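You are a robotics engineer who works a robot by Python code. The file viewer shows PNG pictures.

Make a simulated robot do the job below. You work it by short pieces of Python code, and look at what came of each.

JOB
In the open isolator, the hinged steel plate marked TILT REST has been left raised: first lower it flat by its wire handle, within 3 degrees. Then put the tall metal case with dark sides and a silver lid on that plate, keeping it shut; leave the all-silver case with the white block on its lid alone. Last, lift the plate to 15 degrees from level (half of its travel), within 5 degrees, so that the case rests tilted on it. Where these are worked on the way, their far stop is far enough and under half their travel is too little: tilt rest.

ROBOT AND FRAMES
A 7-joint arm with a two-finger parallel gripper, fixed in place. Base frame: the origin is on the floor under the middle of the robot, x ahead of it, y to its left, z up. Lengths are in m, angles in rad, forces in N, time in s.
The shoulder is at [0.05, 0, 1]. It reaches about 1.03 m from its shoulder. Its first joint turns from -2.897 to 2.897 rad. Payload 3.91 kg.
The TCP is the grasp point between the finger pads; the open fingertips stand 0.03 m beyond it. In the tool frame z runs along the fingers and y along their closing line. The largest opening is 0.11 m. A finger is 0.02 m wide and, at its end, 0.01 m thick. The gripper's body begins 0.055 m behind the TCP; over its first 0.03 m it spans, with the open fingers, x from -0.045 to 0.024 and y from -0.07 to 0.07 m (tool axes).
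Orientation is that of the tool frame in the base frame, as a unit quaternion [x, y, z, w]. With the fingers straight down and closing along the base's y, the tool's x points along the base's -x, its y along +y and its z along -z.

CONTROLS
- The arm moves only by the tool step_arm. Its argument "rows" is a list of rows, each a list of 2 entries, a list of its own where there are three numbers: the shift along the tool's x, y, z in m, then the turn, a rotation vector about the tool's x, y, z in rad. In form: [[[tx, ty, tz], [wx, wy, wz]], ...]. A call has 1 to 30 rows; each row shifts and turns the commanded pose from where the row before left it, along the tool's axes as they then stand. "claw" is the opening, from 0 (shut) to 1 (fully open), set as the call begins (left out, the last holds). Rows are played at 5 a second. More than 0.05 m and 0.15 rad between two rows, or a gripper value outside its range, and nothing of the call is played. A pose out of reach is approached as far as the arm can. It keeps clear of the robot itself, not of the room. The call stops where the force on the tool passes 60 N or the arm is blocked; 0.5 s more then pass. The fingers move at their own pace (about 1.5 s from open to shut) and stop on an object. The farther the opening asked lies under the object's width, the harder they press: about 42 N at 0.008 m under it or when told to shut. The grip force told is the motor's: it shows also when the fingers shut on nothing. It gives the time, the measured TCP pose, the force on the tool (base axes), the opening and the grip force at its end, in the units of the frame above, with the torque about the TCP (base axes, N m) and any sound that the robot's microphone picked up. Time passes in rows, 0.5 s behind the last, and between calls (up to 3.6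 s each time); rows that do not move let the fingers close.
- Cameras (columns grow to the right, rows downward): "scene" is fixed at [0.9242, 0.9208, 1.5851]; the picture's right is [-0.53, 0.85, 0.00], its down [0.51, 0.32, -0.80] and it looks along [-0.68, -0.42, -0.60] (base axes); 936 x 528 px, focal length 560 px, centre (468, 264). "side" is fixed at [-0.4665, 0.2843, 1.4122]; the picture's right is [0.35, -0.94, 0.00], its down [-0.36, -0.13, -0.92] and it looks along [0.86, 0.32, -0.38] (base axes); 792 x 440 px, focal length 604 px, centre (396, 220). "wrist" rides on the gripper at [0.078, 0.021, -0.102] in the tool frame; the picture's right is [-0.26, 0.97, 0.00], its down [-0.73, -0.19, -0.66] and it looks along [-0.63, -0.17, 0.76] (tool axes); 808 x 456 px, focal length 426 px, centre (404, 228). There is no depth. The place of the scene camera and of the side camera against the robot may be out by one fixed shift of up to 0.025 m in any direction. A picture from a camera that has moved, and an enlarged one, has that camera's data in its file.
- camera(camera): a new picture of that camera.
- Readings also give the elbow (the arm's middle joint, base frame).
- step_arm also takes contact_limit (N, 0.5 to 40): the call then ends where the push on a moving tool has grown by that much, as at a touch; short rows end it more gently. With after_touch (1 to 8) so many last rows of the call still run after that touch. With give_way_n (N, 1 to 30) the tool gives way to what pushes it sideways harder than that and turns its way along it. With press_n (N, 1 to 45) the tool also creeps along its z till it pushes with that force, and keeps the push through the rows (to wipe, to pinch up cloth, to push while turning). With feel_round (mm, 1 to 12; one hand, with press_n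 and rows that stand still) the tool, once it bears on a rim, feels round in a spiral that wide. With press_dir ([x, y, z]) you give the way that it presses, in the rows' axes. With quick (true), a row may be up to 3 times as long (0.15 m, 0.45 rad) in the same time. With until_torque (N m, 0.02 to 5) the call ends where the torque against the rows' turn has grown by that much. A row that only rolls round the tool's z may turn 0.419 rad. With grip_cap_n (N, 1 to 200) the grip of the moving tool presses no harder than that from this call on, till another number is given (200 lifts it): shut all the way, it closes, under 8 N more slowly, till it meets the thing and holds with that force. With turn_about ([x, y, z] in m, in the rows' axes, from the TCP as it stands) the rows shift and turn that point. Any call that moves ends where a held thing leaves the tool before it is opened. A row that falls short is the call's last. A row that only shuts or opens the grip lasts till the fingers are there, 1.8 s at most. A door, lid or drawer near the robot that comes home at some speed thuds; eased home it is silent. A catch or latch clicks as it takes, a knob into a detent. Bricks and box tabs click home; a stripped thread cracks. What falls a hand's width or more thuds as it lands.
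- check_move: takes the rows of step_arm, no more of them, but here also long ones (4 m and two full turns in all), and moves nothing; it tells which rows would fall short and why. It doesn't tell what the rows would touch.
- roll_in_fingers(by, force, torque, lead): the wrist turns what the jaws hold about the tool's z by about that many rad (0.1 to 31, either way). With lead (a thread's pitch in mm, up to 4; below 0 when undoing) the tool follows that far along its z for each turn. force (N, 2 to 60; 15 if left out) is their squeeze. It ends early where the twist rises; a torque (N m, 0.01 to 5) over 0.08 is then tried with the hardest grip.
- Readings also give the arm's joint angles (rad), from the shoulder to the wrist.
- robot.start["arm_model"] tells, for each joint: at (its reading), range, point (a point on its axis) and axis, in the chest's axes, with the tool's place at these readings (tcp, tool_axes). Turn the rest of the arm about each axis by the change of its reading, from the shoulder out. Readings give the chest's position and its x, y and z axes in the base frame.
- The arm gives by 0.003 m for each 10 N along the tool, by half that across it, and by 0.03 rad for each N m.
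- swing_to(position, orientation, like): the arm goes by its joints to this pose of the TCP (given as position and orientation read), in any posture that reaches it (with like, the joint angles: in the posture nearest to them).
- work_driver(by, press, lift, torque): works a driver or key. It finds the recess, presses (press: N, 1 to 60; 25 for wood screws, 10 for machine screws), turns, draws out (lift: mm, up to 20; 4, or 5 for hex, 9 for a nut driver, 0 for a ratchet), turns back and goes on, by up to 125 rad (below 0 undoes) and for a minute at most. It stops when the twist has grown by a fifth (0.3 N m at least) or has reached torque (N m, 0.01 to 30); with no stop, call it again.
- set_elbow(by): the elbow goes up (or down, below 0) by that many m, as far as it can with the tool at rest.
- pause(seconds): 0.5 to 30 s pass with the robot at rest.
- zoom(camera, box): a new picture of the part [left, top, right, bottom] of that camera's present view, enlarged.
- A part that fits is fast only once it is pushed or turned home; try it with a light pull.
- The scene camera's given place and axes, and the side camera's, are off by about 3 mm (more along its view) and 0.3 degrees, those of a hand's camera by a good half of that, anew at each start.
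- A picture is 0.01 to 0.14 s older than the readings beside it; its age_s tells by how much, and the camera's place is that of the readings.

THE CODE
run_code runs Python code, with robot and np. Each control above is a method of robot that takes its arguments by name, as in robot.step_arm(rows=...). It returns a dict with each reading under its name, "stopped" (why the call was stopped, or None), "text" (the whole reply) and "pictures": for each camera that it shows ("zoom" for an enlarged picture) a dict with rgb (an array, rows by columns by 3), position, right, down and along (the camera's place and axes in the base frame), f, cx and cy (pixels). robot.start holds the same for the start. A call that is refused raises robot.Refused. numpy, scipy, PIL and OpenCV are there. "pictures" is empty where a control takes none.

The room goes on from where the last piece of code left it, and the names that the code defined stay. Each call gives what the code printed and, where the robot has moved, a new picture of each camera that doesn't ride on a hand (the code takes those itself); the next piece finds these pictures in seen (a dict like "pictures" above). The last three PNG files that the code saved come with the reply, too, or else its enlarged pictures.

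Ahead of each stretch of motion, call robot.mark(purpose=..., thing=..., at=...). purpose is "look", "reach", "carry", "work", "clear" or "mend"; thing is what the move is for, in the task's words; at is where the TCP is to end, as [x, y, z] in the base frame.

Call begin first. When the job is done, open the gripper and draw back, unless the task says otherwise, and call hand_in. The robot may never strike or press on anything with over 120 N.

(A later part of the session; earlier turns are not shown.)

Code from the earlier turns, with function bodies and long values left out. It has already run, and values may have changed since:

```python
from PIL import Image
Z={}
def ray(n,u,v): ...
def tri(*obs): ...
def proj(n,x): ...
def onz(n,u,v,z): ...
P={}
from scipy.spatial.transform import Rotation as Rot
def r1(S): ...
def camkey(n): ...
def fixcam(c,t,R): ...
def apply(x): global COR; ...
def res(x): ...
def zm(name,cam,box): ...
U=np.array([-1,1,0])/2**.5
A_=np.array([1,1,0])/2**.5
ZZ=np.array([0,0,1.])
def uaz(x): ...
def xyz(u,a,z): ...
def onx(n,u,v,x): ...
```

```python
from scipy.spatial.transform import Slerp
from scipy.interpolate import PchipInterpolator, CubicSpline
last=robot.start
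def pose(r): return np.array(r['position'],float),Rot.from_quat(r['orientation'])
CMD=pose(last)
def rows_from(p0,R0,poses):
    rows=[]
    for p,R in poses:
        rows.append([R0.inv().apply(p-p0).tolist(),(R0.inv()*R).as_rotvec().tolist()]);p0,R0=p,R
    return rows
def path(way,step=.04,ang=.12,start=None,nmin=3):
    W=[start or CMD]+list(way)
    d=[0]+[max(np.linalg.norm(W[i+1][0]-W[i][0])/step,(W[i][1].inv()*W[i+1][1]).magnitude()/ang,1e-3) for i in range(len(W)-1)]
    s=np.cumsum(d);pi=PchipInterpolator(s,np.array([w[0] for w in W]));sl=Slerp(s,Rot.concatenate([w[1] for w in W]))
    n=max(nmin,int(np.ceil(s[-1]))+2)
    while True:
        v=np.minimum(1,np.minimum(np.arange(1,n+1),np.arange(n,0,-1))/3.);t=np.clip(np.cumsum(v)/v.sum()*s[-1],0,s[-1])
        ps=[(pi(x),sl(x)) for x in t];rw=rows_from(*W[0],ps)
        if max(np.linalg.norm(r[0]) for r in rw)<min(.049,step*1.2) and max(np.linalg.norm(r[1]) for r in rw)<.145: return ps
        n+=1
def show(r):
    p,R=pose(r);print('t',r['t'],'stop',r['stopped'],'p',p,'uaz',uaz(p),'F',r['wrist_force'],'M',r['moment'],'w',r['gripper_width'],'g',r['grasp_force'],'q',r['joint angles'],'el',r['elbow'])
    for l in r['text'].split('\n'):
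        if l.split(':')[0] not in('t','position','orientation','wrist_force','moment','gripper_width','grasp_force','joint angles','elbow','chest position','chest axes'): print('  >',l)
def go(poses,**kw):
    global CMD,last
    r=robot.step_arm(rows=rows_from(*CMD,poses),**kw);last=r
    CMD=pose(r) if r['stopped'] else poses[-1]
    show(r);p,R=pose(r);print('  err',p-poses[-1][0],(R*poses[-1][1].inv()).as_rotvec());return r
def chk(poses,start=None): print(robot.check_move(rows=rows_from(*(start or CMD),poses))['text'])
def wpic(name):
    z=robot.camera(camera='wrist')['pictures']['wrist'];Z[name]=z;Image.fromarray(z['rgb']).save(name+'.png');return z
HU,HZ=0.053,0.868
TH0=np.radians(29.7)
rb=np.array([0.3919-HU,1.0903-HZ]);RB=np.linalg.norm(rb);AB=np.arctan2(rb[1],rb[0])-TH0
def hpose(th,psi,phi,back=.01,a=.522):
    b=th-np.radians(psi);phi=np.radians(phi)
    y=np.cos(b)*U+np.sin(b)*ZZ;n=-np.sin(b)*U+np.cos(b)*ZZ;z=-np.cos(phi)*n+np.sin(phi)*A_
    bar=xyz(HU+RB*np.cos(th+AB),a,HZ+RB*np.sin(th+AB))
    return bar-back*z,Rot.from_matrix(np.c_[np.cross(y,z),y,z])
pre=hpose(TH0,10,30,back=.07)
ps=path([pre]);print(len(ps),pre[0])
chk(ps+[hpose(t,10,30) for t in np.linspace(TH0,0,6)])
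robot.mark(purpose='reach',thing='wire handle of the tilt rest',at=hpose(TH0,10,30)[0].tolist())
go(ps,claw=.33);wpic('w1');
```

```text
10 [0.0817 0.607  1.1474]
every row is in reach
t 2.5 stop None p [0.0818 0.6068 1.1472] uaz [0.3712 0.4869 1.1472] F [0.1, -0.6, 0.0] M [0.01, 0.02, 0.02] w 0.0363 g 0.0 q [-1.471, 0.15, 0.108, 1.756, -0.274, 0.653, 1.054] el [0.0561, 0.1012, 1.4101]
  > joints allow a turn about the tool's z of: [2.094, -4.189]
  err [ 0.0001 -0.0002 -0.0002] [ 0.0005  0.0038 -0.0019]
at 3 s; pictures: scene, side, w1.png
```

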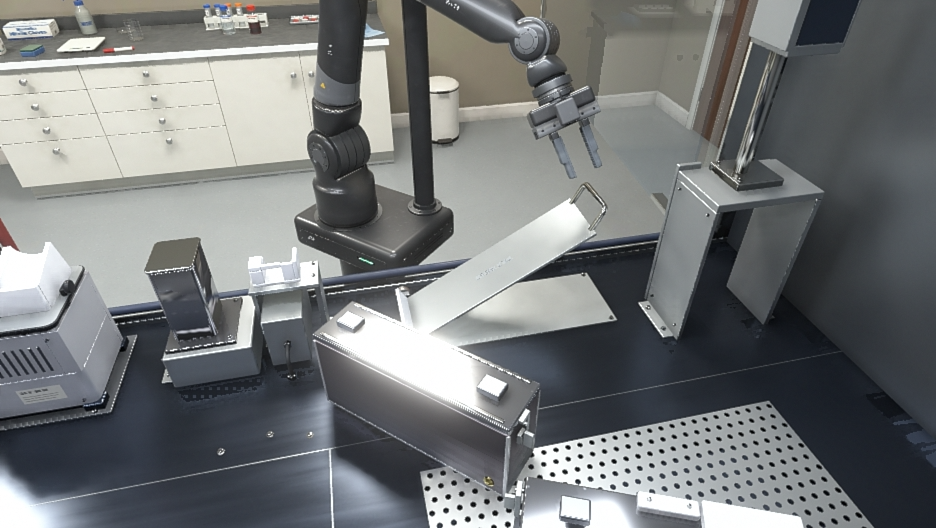

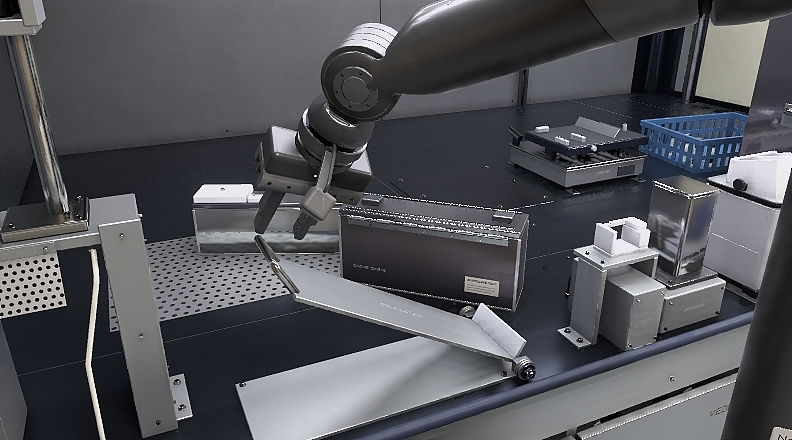

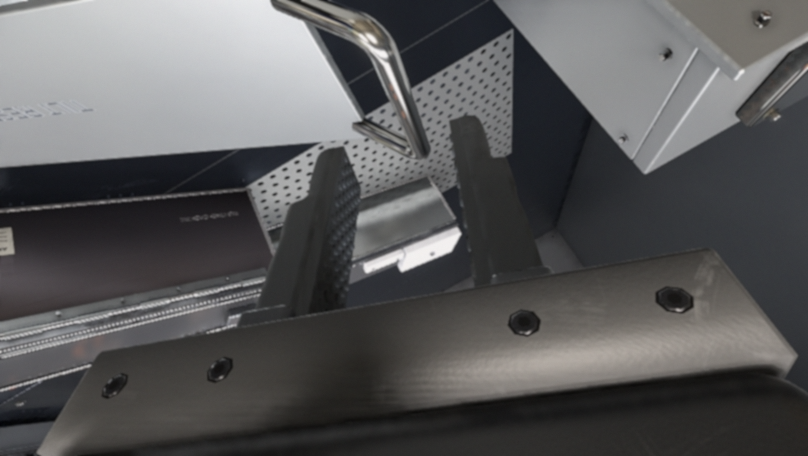

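```python
from PIL import ImageDraw
def over(n,pts,out,lines=()):
    im=Image.fromarray(Z[n]['rgb']).convert('RGB');d=ImageDraw.Draw(im)
    for x in pts:
        u,v=proj(n,x);d.ellipse([u-2,v-2,u+2,v+2],outline=(255,0,0))
    for a,b in lines: d.line([*proj(n,a),*proj(n,b)],fill=(0,255,0))
    im.save(out)
zm('w1z','wrist',[230,0,560,186])
pts=[xyz(.3919,a,1.0903) for a in np.linspace(.487,.568,7)]+[P['pc_far']]
p,R=pose(last)
tips=[p+R.apply([dx,s*last['gripper_width']/2,.03]) for dx in(-.01,.01) for s in(-1,1)]
over('w1z',pts+tips,'o1.png')
zm('sc1','scene',[490,110,690,235]);over('sc1',pts+tips,'o2.png')
zm('sd1','side',[200,170,400,300]);over('sd1',pts+tips,'o3.png')
```

```text
at 3 s; pictures: o2.png, sd1.png, o3.png
```

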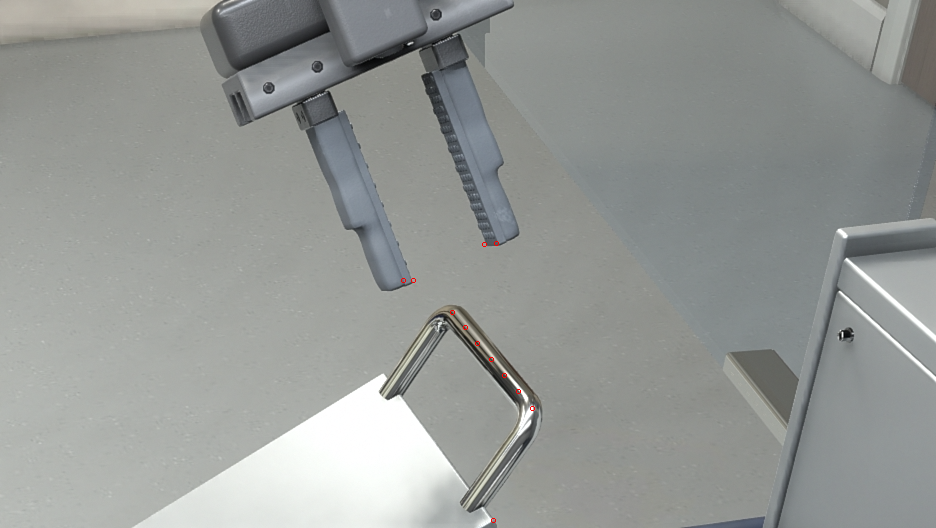

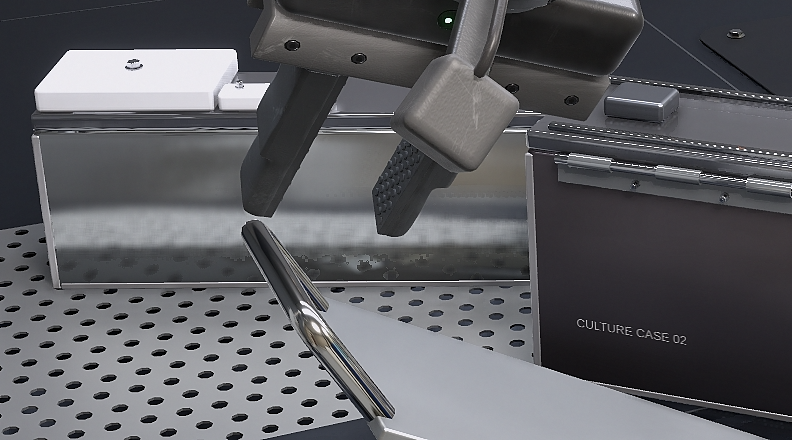

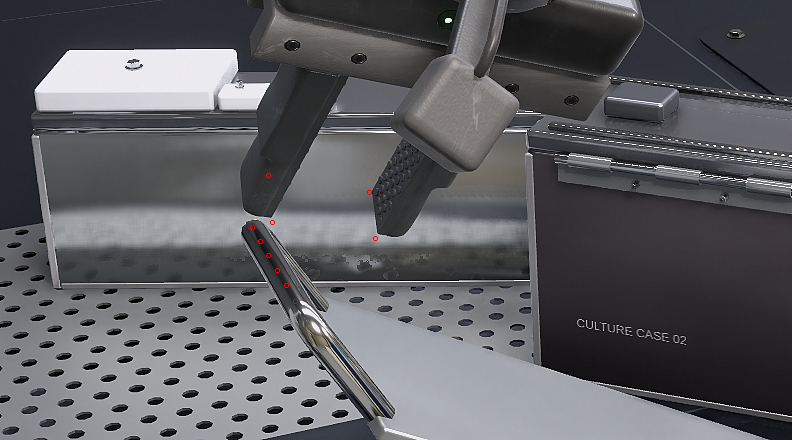

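View /workdir/runs/start0/o1.png

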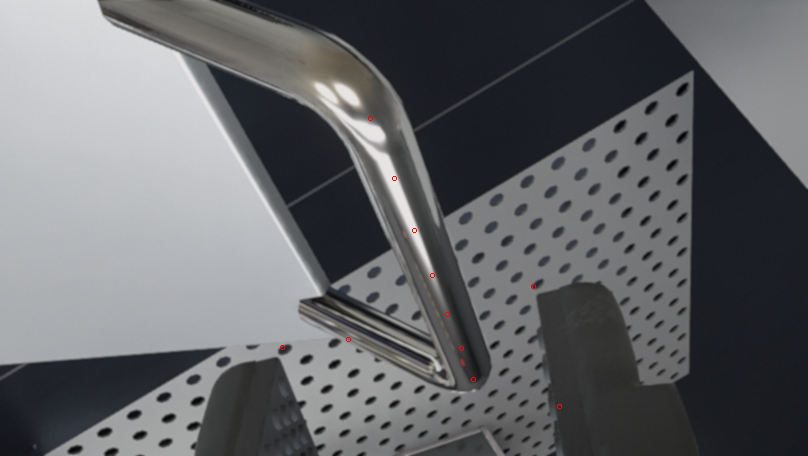

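```python
g=hpose(TH0,10,30)
go(path([g],step=.02))
go([g],claw=0)
wpic('w2');
```

```text
t 4.1 stop None p [0.0884 0.6406 1.0986] uaz [0.3905 0.5155 1.0986] F [-1.2, 0.7, -0.9] M [0.02, 0.02, 0.0] w 0.0363 g 0.0 q [-1.473, 0.258, 0.098, 1.74, -0.314, 0.562, 1.087] el [0.0605, 0.1437, 1.3984]
  > joints allow a turn about the tool's z of: [2.094, -4.712]
  err [-0.0021 -0.      0.0001] [ 0.0015  0.0026 -0.0042]
t 5.0 stop None p [0.0884 0.6407 1.0983] uaz [0.3905 0.5156 1.0983] F [-0.7, 0.3, 0.2] M [0.01, 0.07, -0.16] w 0.01 g 41.9 q [-1.475, 0.258, 0.096, 1.74, -0.316, 0.564, 1.093] el [0.0605, 0.1437, 1.3984]
  > mean force: [0.08, -0.01, 0.09]
  > joints allow a turn about the tool's z of: [2.094, -4.712]
  err [-0.0021  0.0001 -0.0002] [-0.0011  0.0045 -0.0065]
at 5 s; pictures: scene, side, w2.png
```

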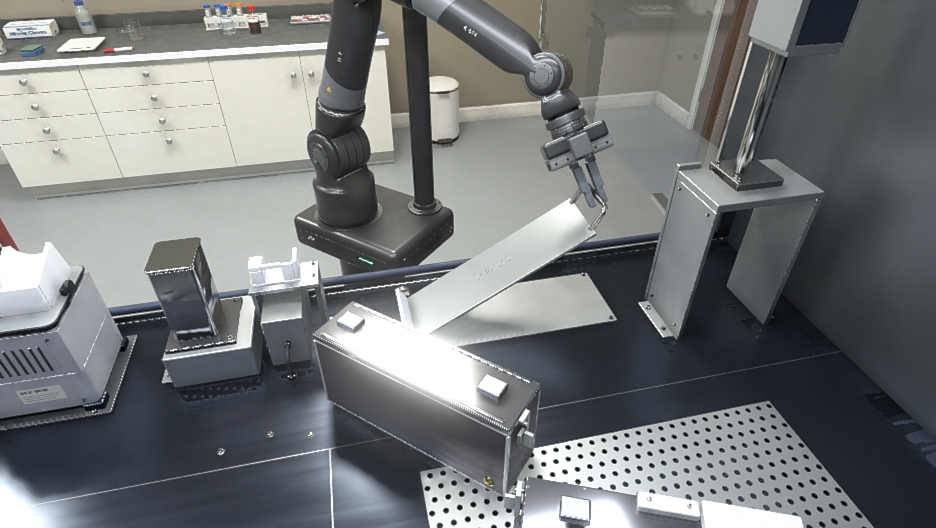

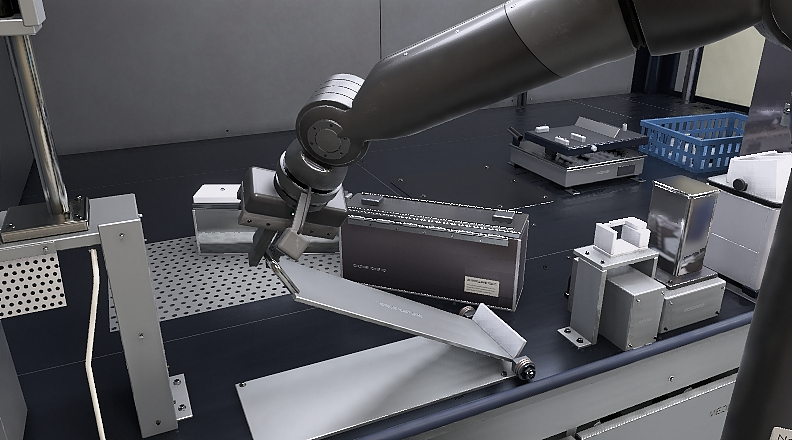

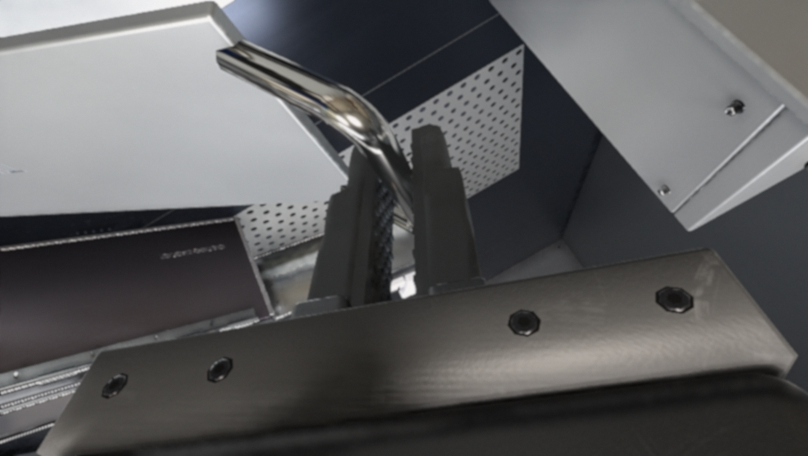

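```python
H0=xyz(HU,0,HZ)
def swing(ps,dth):
    # raise by dth about the hinge
    ax=np.cross(U,ZZ);Q=Rot.from_rotvec(ax*dth)
    return H0+Q.apply(ps[0]-H0),Q*ps[1]
def ease(n,k=3):
    v=np.minimum(1,np.minimum(np.arange(1,n+1),np.arange(n,0,-1))/k);return np.cumsum(v)/v.sum()
CMD=pose(last);G1=CMD
print(uaz(swing(G1,-TH0)[0]))
robot.mark(purpose='work',thing='tilt rest, lowered by its wire handle',at=swing(G1,-TH0)[0].tolist())
go([swing(G1,-t*(TH0-np.radians(3))) for t in ease(16)])
wpic('w3');
```

```text
[0.4603 0.5156 0.9008]
t 8.7 stop None p [0.0408 0.6891 0.9264] uaz [0.4584 0.5161 0.9264] F [-1.3, 3.5, 7.6] M [0.01, -0.01, -0.15] w 0.01 g 41.8 q [-1.784, 0.67, -0.086, 1.531, -0.63, 0.806, 1.328] el [-0.0087, 0.2868, 1.304]
  > joints allow a turn about the tool's z of: [0.524, -4.538]
  > heard: click
  err [0.0001 0.0007 0.0043] [ 0.0093 -0.0081  0.0002]
at 9 s; pictures: scene, side, w3.png
```

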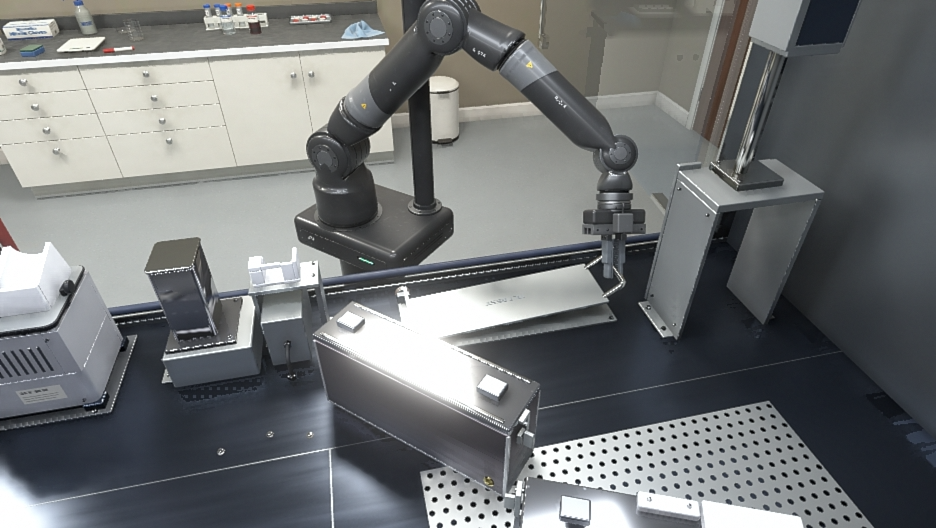

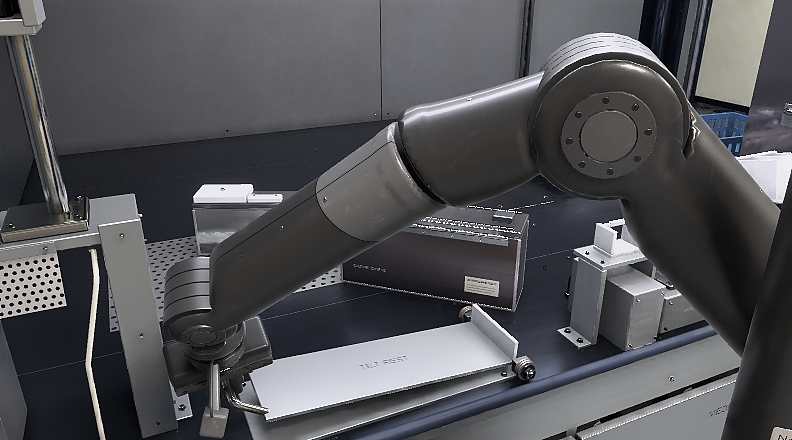

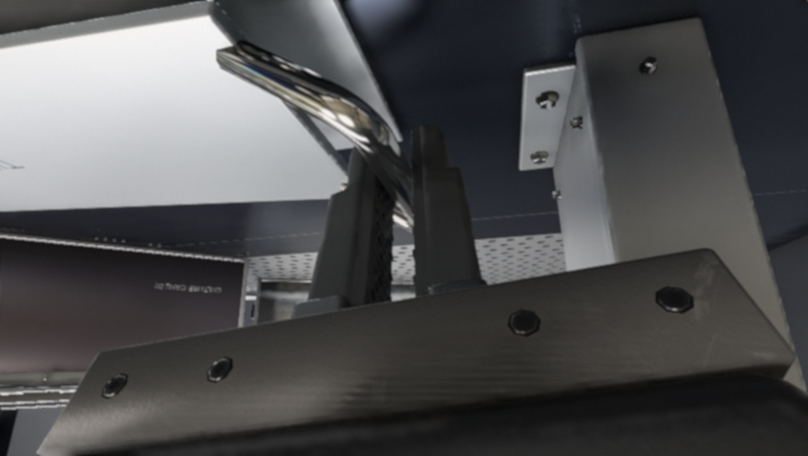

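```python
go([swing(G1,-(TH0-np.radians(d))) for d in np.linspace(2.3,-1.5,7)],contact_limit=9)
wpic('w4');zm('sc2','scene',[520,230,676,340]);zm('sd2','side',[220,290,550,440]);
```

```text
t 10.9 stop stopped in row 7: the force on the tool changed by as much as was asked; the commanded pose now lies on the row's line, as far along as the tool got p [0.0391 0.692  0.8989] uaz [0.4617 0.517  0.8989] F [-0.3, 3.1, 1.1] M [-0.15, 0.03, -0.07] w 0.01 g 42.2 q [-1.806, 0.733, -0.099, 1.497, -0.651, 0.843, 1.337] el [-0.0201, 0.3039, 1.2876]
  > joints allow a turn about the tool's z of: [0.524, -4.538]
  > heard: click
  > stopped in row 7: the force on the tool changed by as much as was asked; the commanded pose now lies on the row's line, as far along as the tool got
  err [0.0005 0.0015 0.0088] [ 0.0164 -0.0006 -0.0021]
at 11 s; pictures: scene, side, w4.png, sc2.png, sd2.png
```

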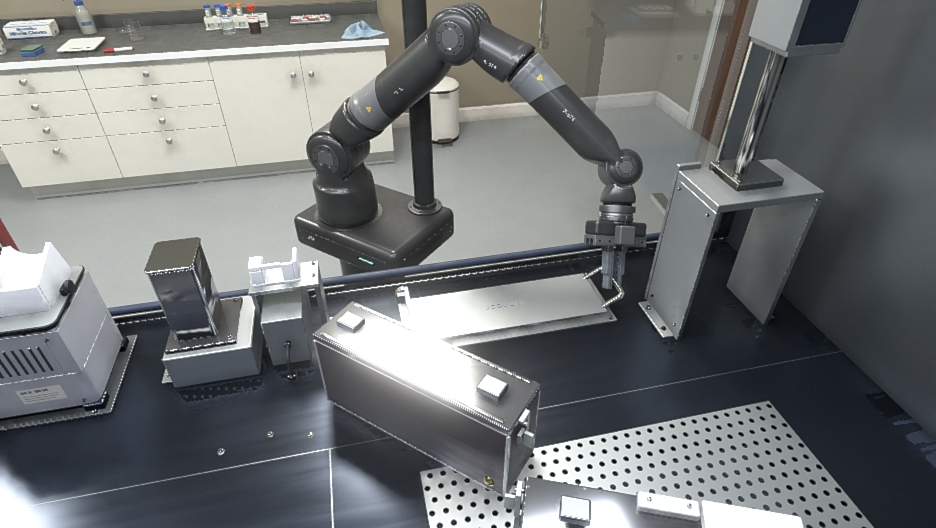

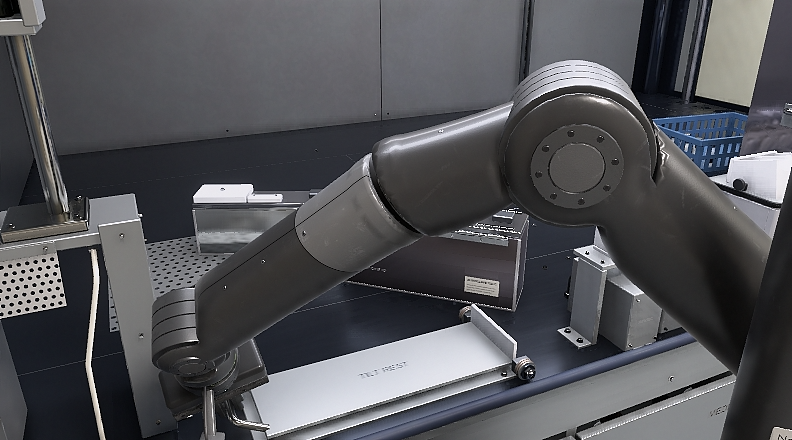

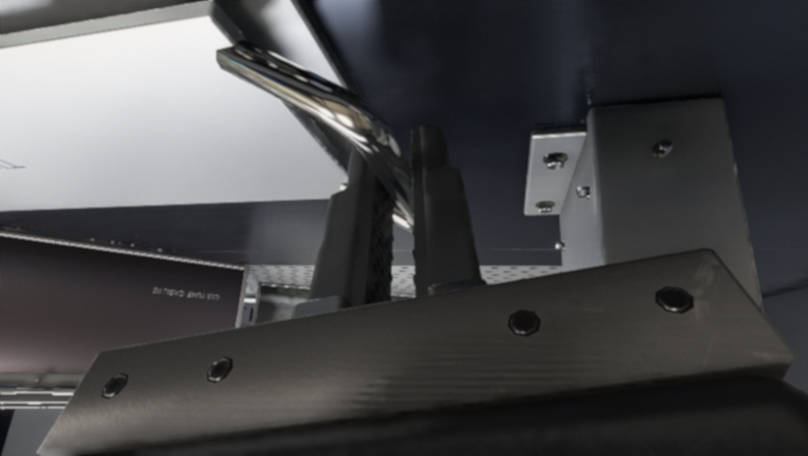

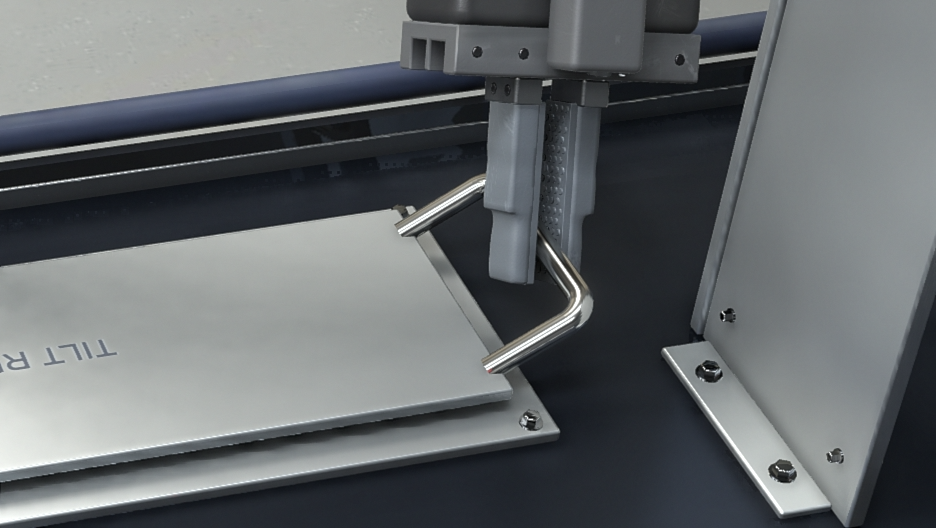

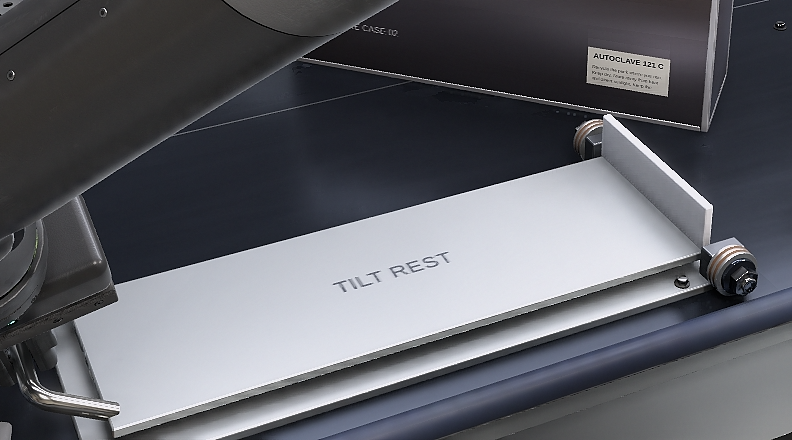

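```python
def ona(n,u,v,a):
    o,d=ray(n,u,v);return o+d*(a-o@A_)/(d@A_)
c1=uaz(ona('sc2',511,390,.587));c2=uaz(ona('sd2',113,430,.468));c3=uaz(ona('sd2',602,156,.587))
print(c1,c2,c3,np.degrees(np.arctan2(c1[2]-c3[2],c1[0]-c3[0])))
FLAT=pose(last)
def down(yaw): return Rot.from_euler('z',yaw,degrees=True)*Rot.from_quat([0,1,0,0])
CC=(P['A']+P['B']+P['C']+P['D'])/4
dv=P['D']+P['C']-P['A']-P['B'];CY=np.degrees(np.arctan2(dv[1],dv[0]));print(CC,CY)
p0,R0=CMD
top=(np.array([CC[0]-.001,CC[1],1.065]),down(CY))
sl=Slerp([0,1],Rot.concatenate([R0,top[1]]))
w1=(p0+R0.apply([0,0,-.05])-.008*U,R0)
w2=(xyz(.34,.53,1.06),sl(.4))
ps=path([w1,w2,top]);print(len(ps));chk(ps)
if abs(c1[2]-c3[2])<.008:
    robot.mark(purpose='clear',thing='wire handle of the tilt rest',at=w1[0].tolist())
    go([CMD],claw=.28)
    robot.mark(purpose='reach',thing='tall metal case with dark sides',at=[CC[0],CC[1],.958])
    go(ps,claw=1);wpic('w5')
```

```text
[0.4215 0.587  0.8683] [0.4222 0.468  0.8688] [0.0599 0.587  0.8693] -0.16234457607848163
[0.4989 0.5646 0.9998] 90.69556631623497
17
every row is in reach
t 11.7 stop None p [0.0403 0.69   0.8982] uaz [0.4594 0.5164 0.8982] F [0.1, 0.3, 0.7] M [0.0, 0.0, -0.02] w 0.0307 g 0.0 q [-1.798, 0.728, -0.094, 1.506, -0.648, 0.836, 1.325] el [-0.0154, 0.3036, 1.2871]
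  > mean force: [-0.21, 1.22, 0.2]
  > joints allow a turn about the tool's z of: [0.524, -4.538]
  err [ 0.0012 -0.002  -0.0007] [-0.0058  0.0063  0.0097]
t 15.5 stop None p [0.5035 0.5667 1.062 ] uaz [0.0447 0.7567 1.062 ] F [-0.6, 0.3, -0.3] M [0.06, 0.01, -0.02] w 0.1095 g 0.0 q [-0.831, 0.792, 0.152, 0.883, -0.108, 1.484, -0.641] el [0.2662, 0.2461, 1.2662]
  > joints allow a turn about the tool's z of: [4.014, -2.618]
  err [ 0.0056  0.0021 -0.003 ] [-0.0085  0.0084  0.0048]
at 16 s; pictures: scene, side, w5.png
```

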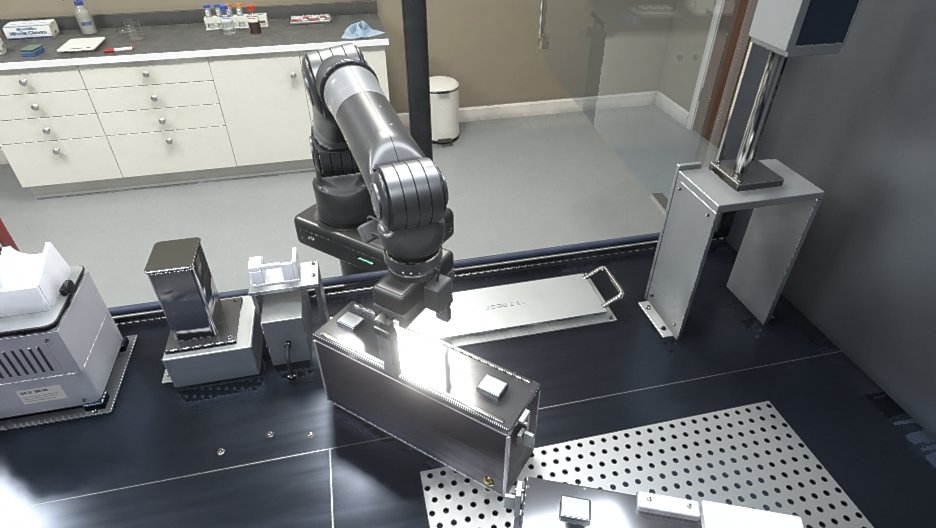

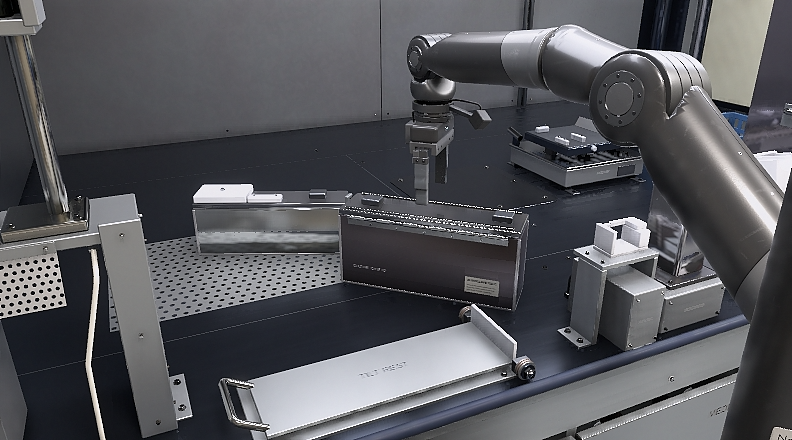

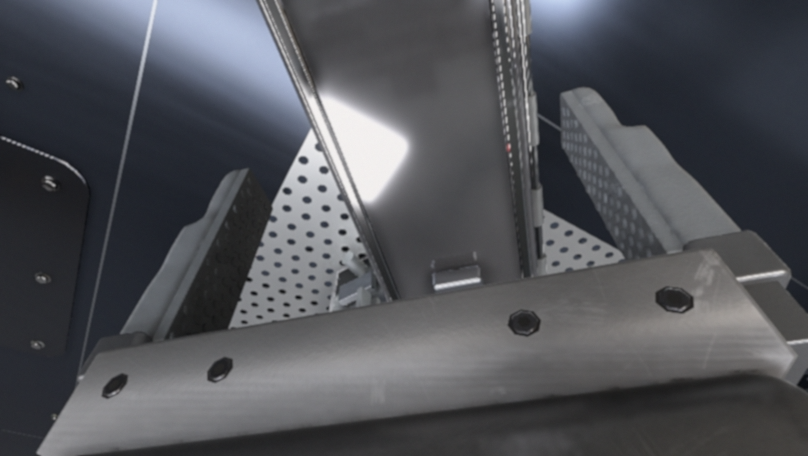

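```python
CMD=pose(last)
zm('w5z','wrist',[230,0,630,310])
L=[(P['A']*.7+P['D']*.3,P['D']),(P['B']*.7+P['C']*.3,P['C'])]
over('w5z',[P['k2']],'o1.png',L)
for q in[(257,0),(388,299)]: print(onz('w5',*q,.998))
for q in[(530,0),(536,110),(542,200)]: print(onz('w5',*q,.986))
zm('sd3','side',[200,350,360,440])
zm('sc3','scene',[540,245,696,333]);
```

```text
[0.5427 0.5129 0.998 ]
[0.5406 0.6779 0.998 ]
[0.4474 0.5394 0.986 ]
[0.4473 0.5847 0.986 ]
[0.4467 0.6358 0.986 ]
at 16 s; pictures: o1.png, sd3.png, sc3.png
```

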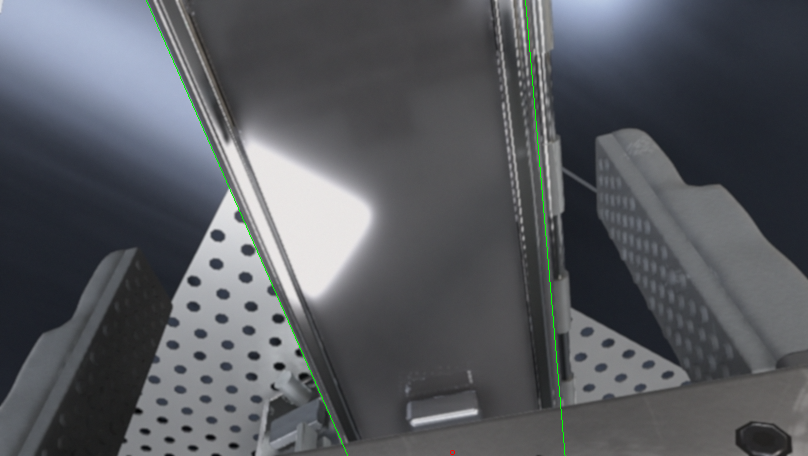

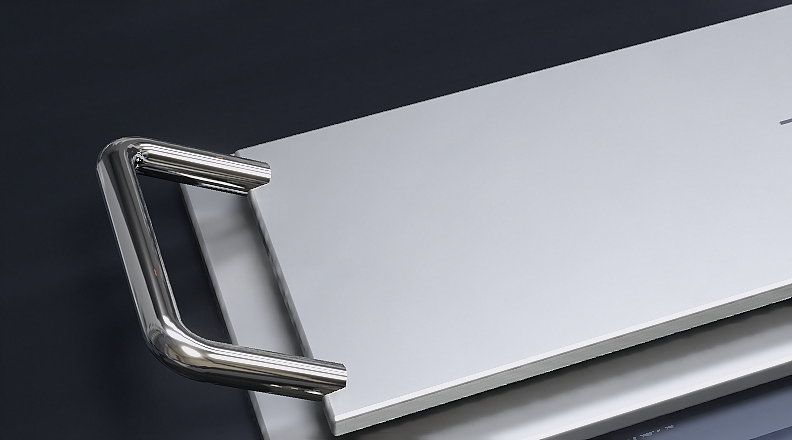

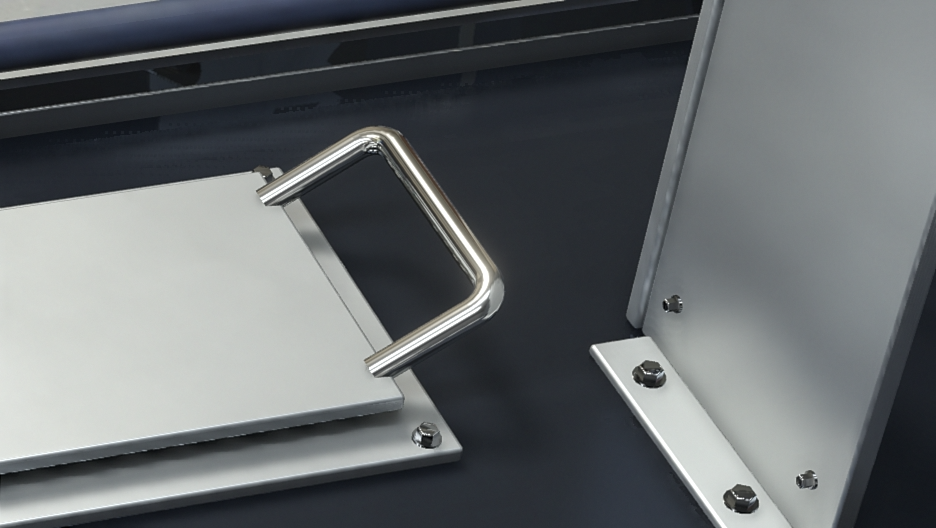

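```python
GC=(np.array([.4965,.566,.960]),down(CY))
go(path([(np.array([.4965,.566,1.036]),down(CY)),GC],step=.022))
if abs(last['position'][0]-.4965)<.003 and not last['stopped']:
    go([GC],claw=0)
wpic('w6');zm('sd4','side',[325,150,545,320]);
```

```text
t 17.4 stop None p [0.4926 0.5681 0.9607] uaz [0.0534 0.75   0.9607] F [-0.4, -0.5, 0.0] M [0.0, -0.03, -0.01] w 0.1095 g 0.1 q [-0.827, 0.808, 0.154, 1.11, -0.122, 1.234, -0.613] el [0.2681, 0.2446, 1.2636]
  > joints allow a turn about the tool's z of: [4.014, -2.618]
  err [-0.0039  0.0021  0.0007] [-0.0042 -0.0014  0.0048]
at 17 s; pictures: scene, side, w6.png, sd4.png
```

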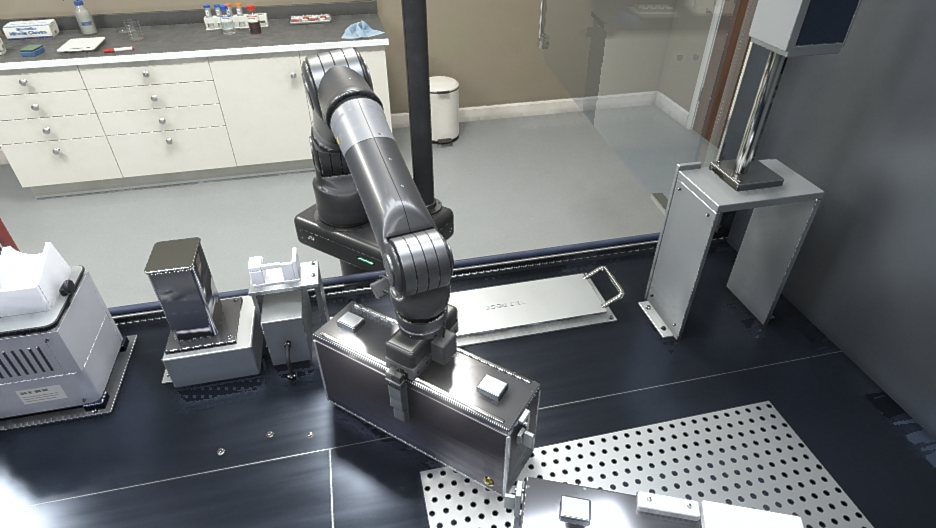

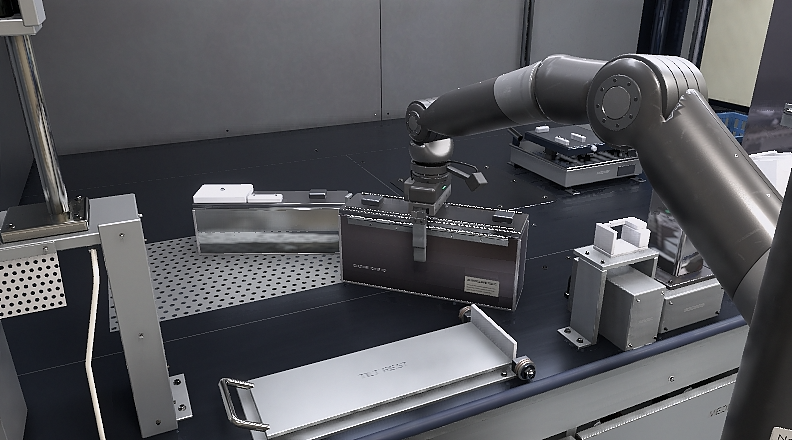

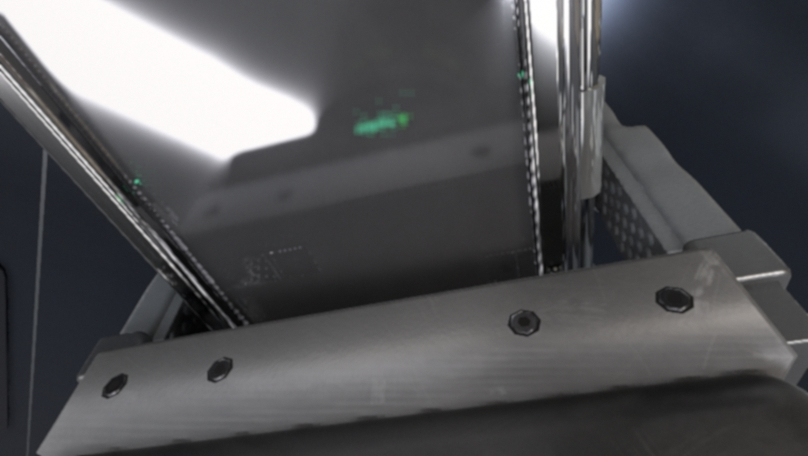

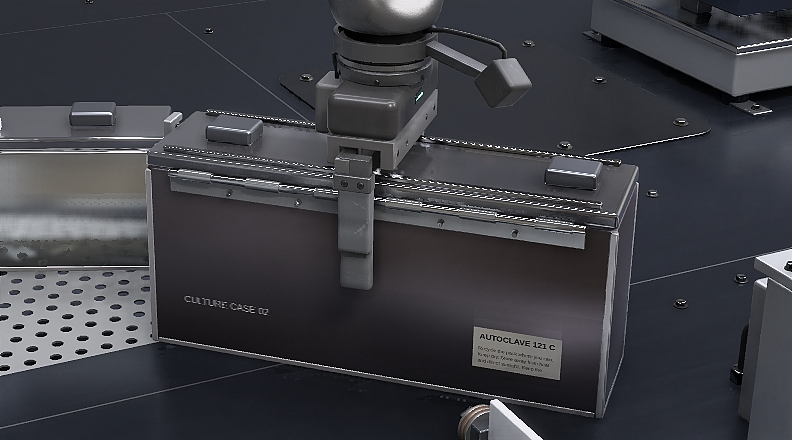

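```python
CMD=pose(last)
g=(np.array([.4965,.5665,.960]),down(CY))
go([g,g,g],claw=0)
wpic('w7');zm('sd4','side',[325,150,545,320]);
```

```text
t 18.9 stop None p [0.4967 0.5658 0.9603] uaz [0.0489 0.7513 0.9603] F [-1.1, 1.1, -0.3] M [-0.1, 0.36, -0.03] w 0.092 g 42.4 q [-0.82, 0.808, 0.155, 1.112, -0.117, 1.225, -0.616] el [0.2718, 0.247, 1.2609]
  > mean force: [-1.29, 1.03, 0.06]
  > joints allow a turn about the tool's z of: [4.014, -2.618]
  err [ 0.0002 -0.0007  0.0003] [ 0.0043 -0.0014 -0.0008]
at 19 s; pictures: scene, side, w7.png, sd4.png
```

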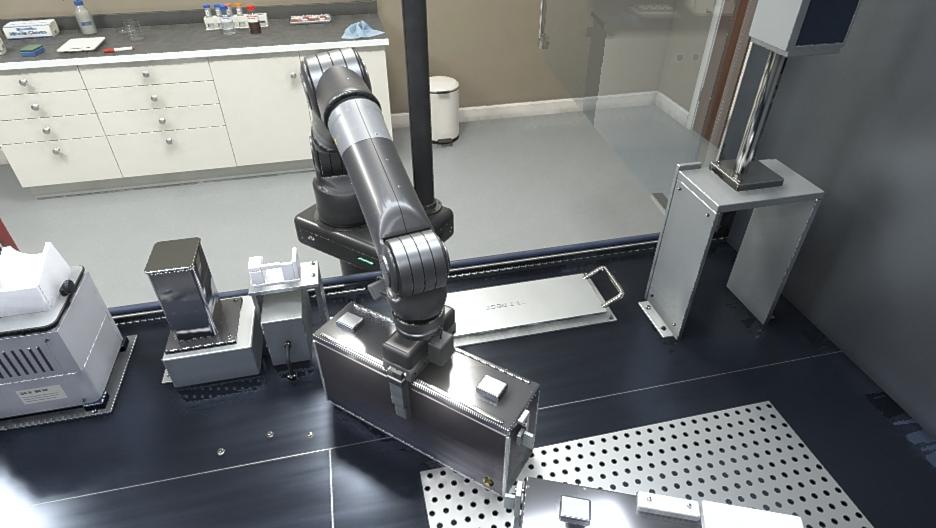

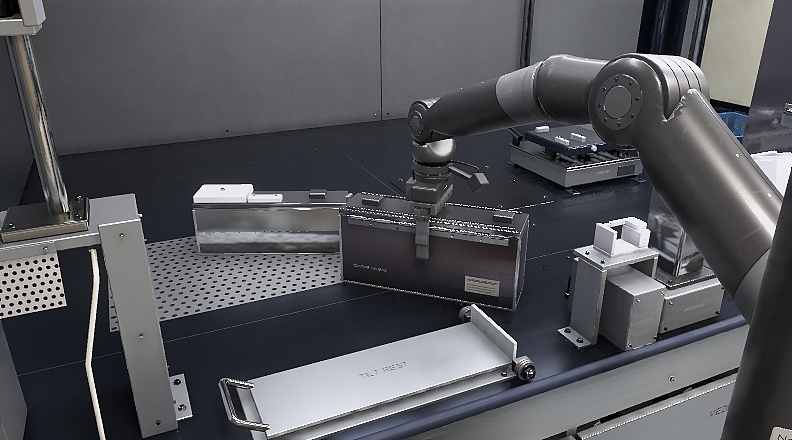

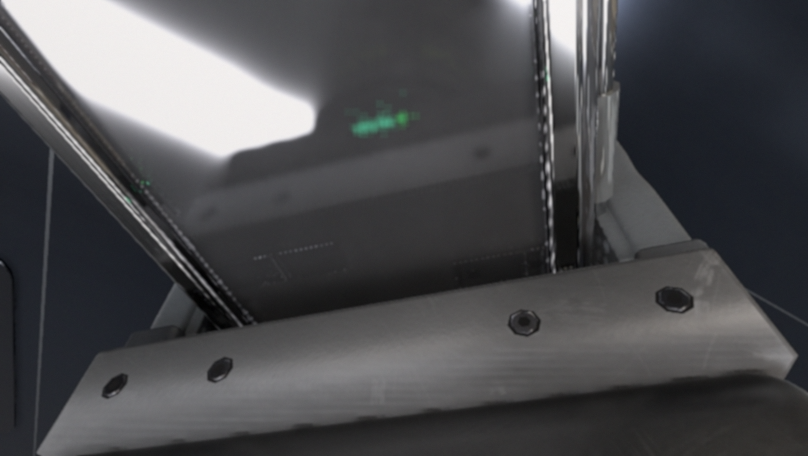

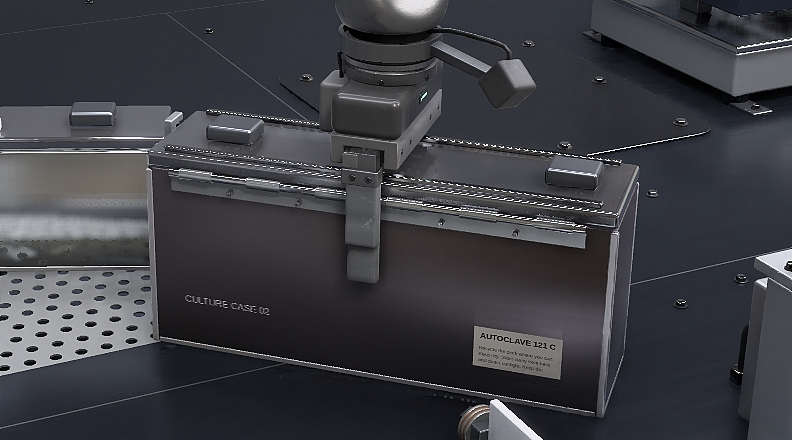

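```python
GRIP=pose(last);CMD=GRIP
PL=xyz(.229,.525,.979)
robot.mark(purpose='carry',thing='tall metal case with dark sides, onto the tilt rest',at=PL.tolist())
go(path([(GRIP[0]+[-.001,0,.03],down(CY)),(GRIP[0]+[-.012,0,.08],down(CY+1))],step=.016))
wpic('w8');zm('sd5','side',[310,120,560,320]);zm('sc5','scene',[280,230,580,500]);
```

```text
t 21.0 stop None p [0.4869 0.5643 1.0403] uaz [0.0547 0.7433 1.0403] F [-0.7, 0.5, -14.1] M [0.02, -0.01, -0.01] w 0.092 g 42.1 q [-0.827, 0.745, 0.169, 1.025, -0.117, 1.377, -0.625] el [0.2555, 0.2349, 1.2809]
  > joints allow a turn about the tool's z of: [4.014, -2.618]
  err [ 0.0022 -0.0015  0.    ] [-0.     -0.      0.0001]
at 21 s; pictures: scene, side, w8.png, sd5.png, sc5.png
```

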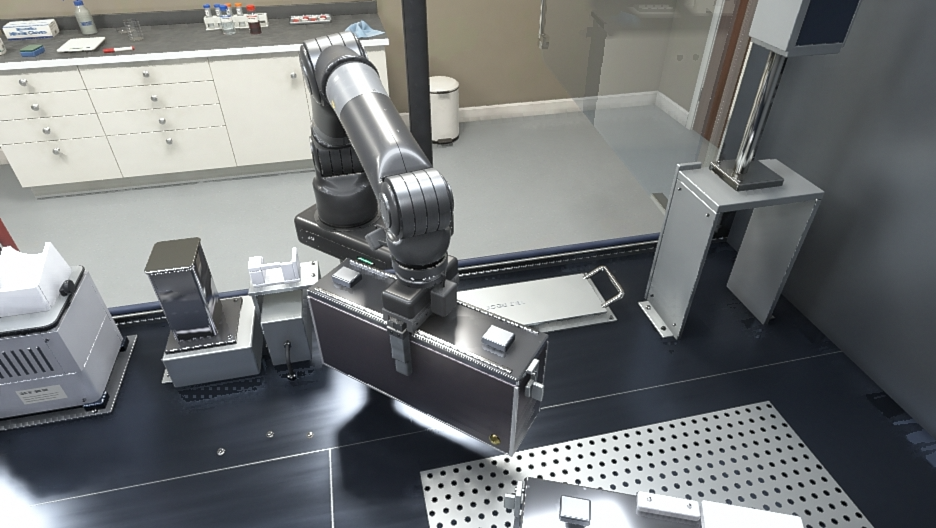

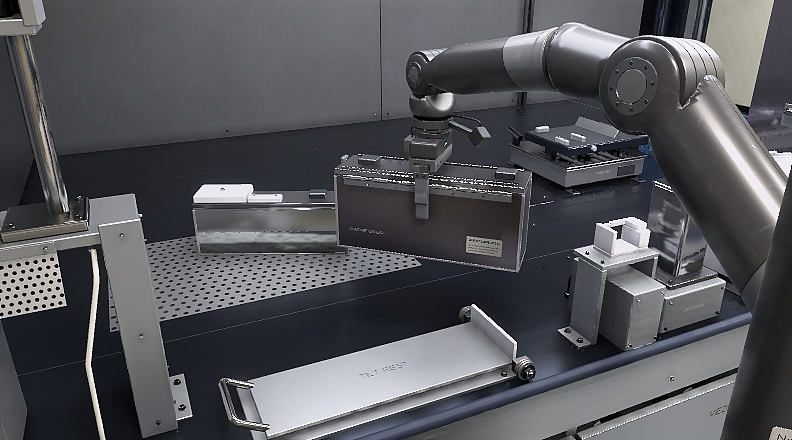

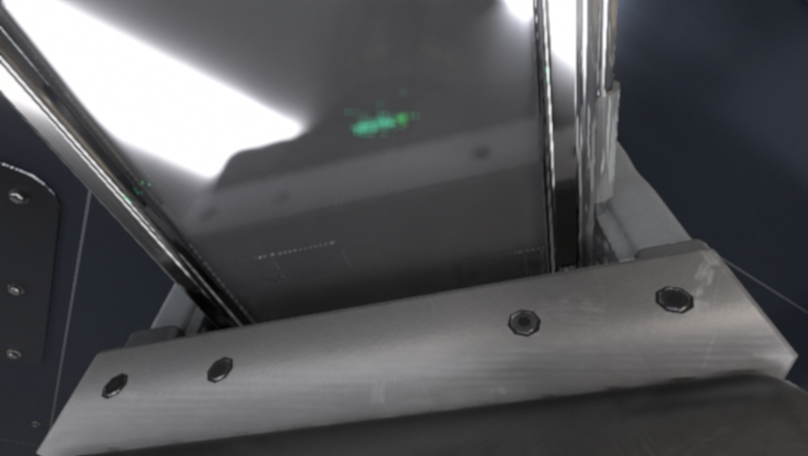

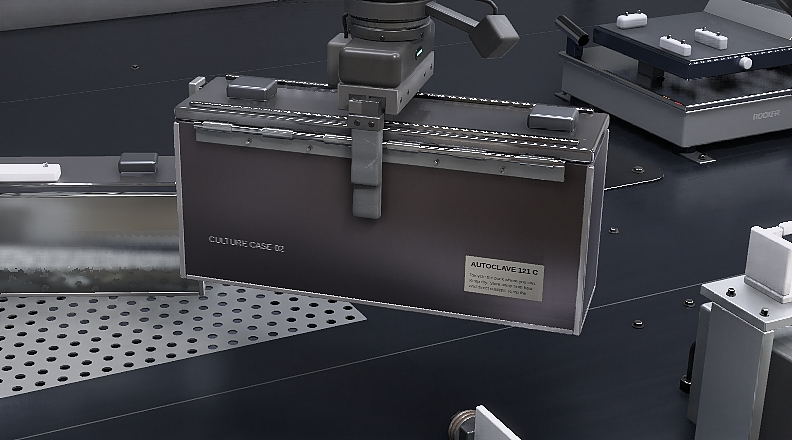

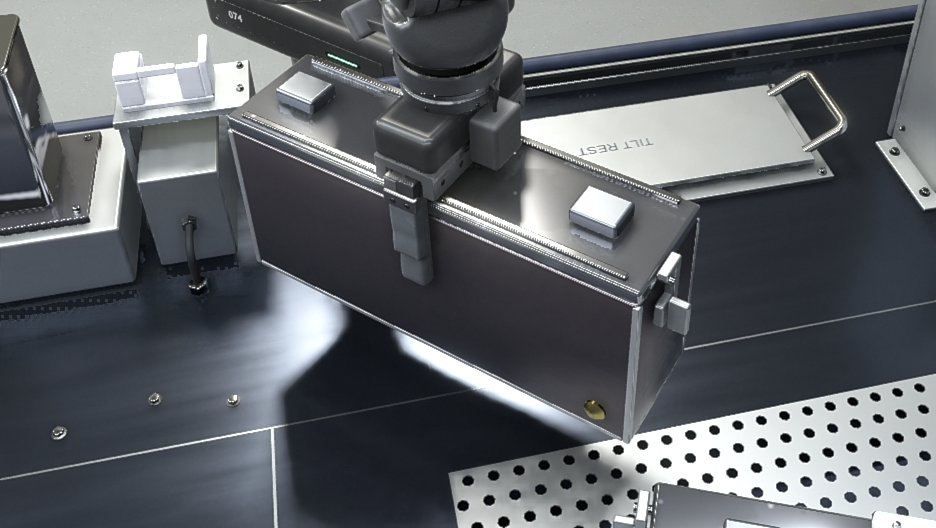

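```python
hv=(xyz(.232,.5245,1.015),down(135))
mid=(xyz(.20,.555,1.045),down(130))
ps=path([mid,hv],step=.028,ang=.08);print(len(ps));chk(ps+[(PL,down(135))])
go(ps)
wpic('w9');zm('sd6','side',[210,210,570,440]);zm('sc6','scene',[370,170,660,370]);
```

```text
13
every row is in reach
t 24.1 stop None p [0.2082 0.534  1.0142] uaz [0.2304 0.5248 1.0142] F [0.2, 0.5, -13.6] M [-0.03, 0.03, 0.0] w 0.092 g 42.2 q [-0.977, 0.386, 0.386, 1.71, -0.162, 1.073, -0.937] el [0.1467, 0.1717, 1.3733]
  > joints allow a turn about the tool's z of: [4.363, -2.793]
  err [ 0.0014 -0.0009 -0.0008] [ 0.0018 -0.0008 -0.0031]
at 24 s; pictures: scene, side, w9.png, sd6.png, sc6.png
```

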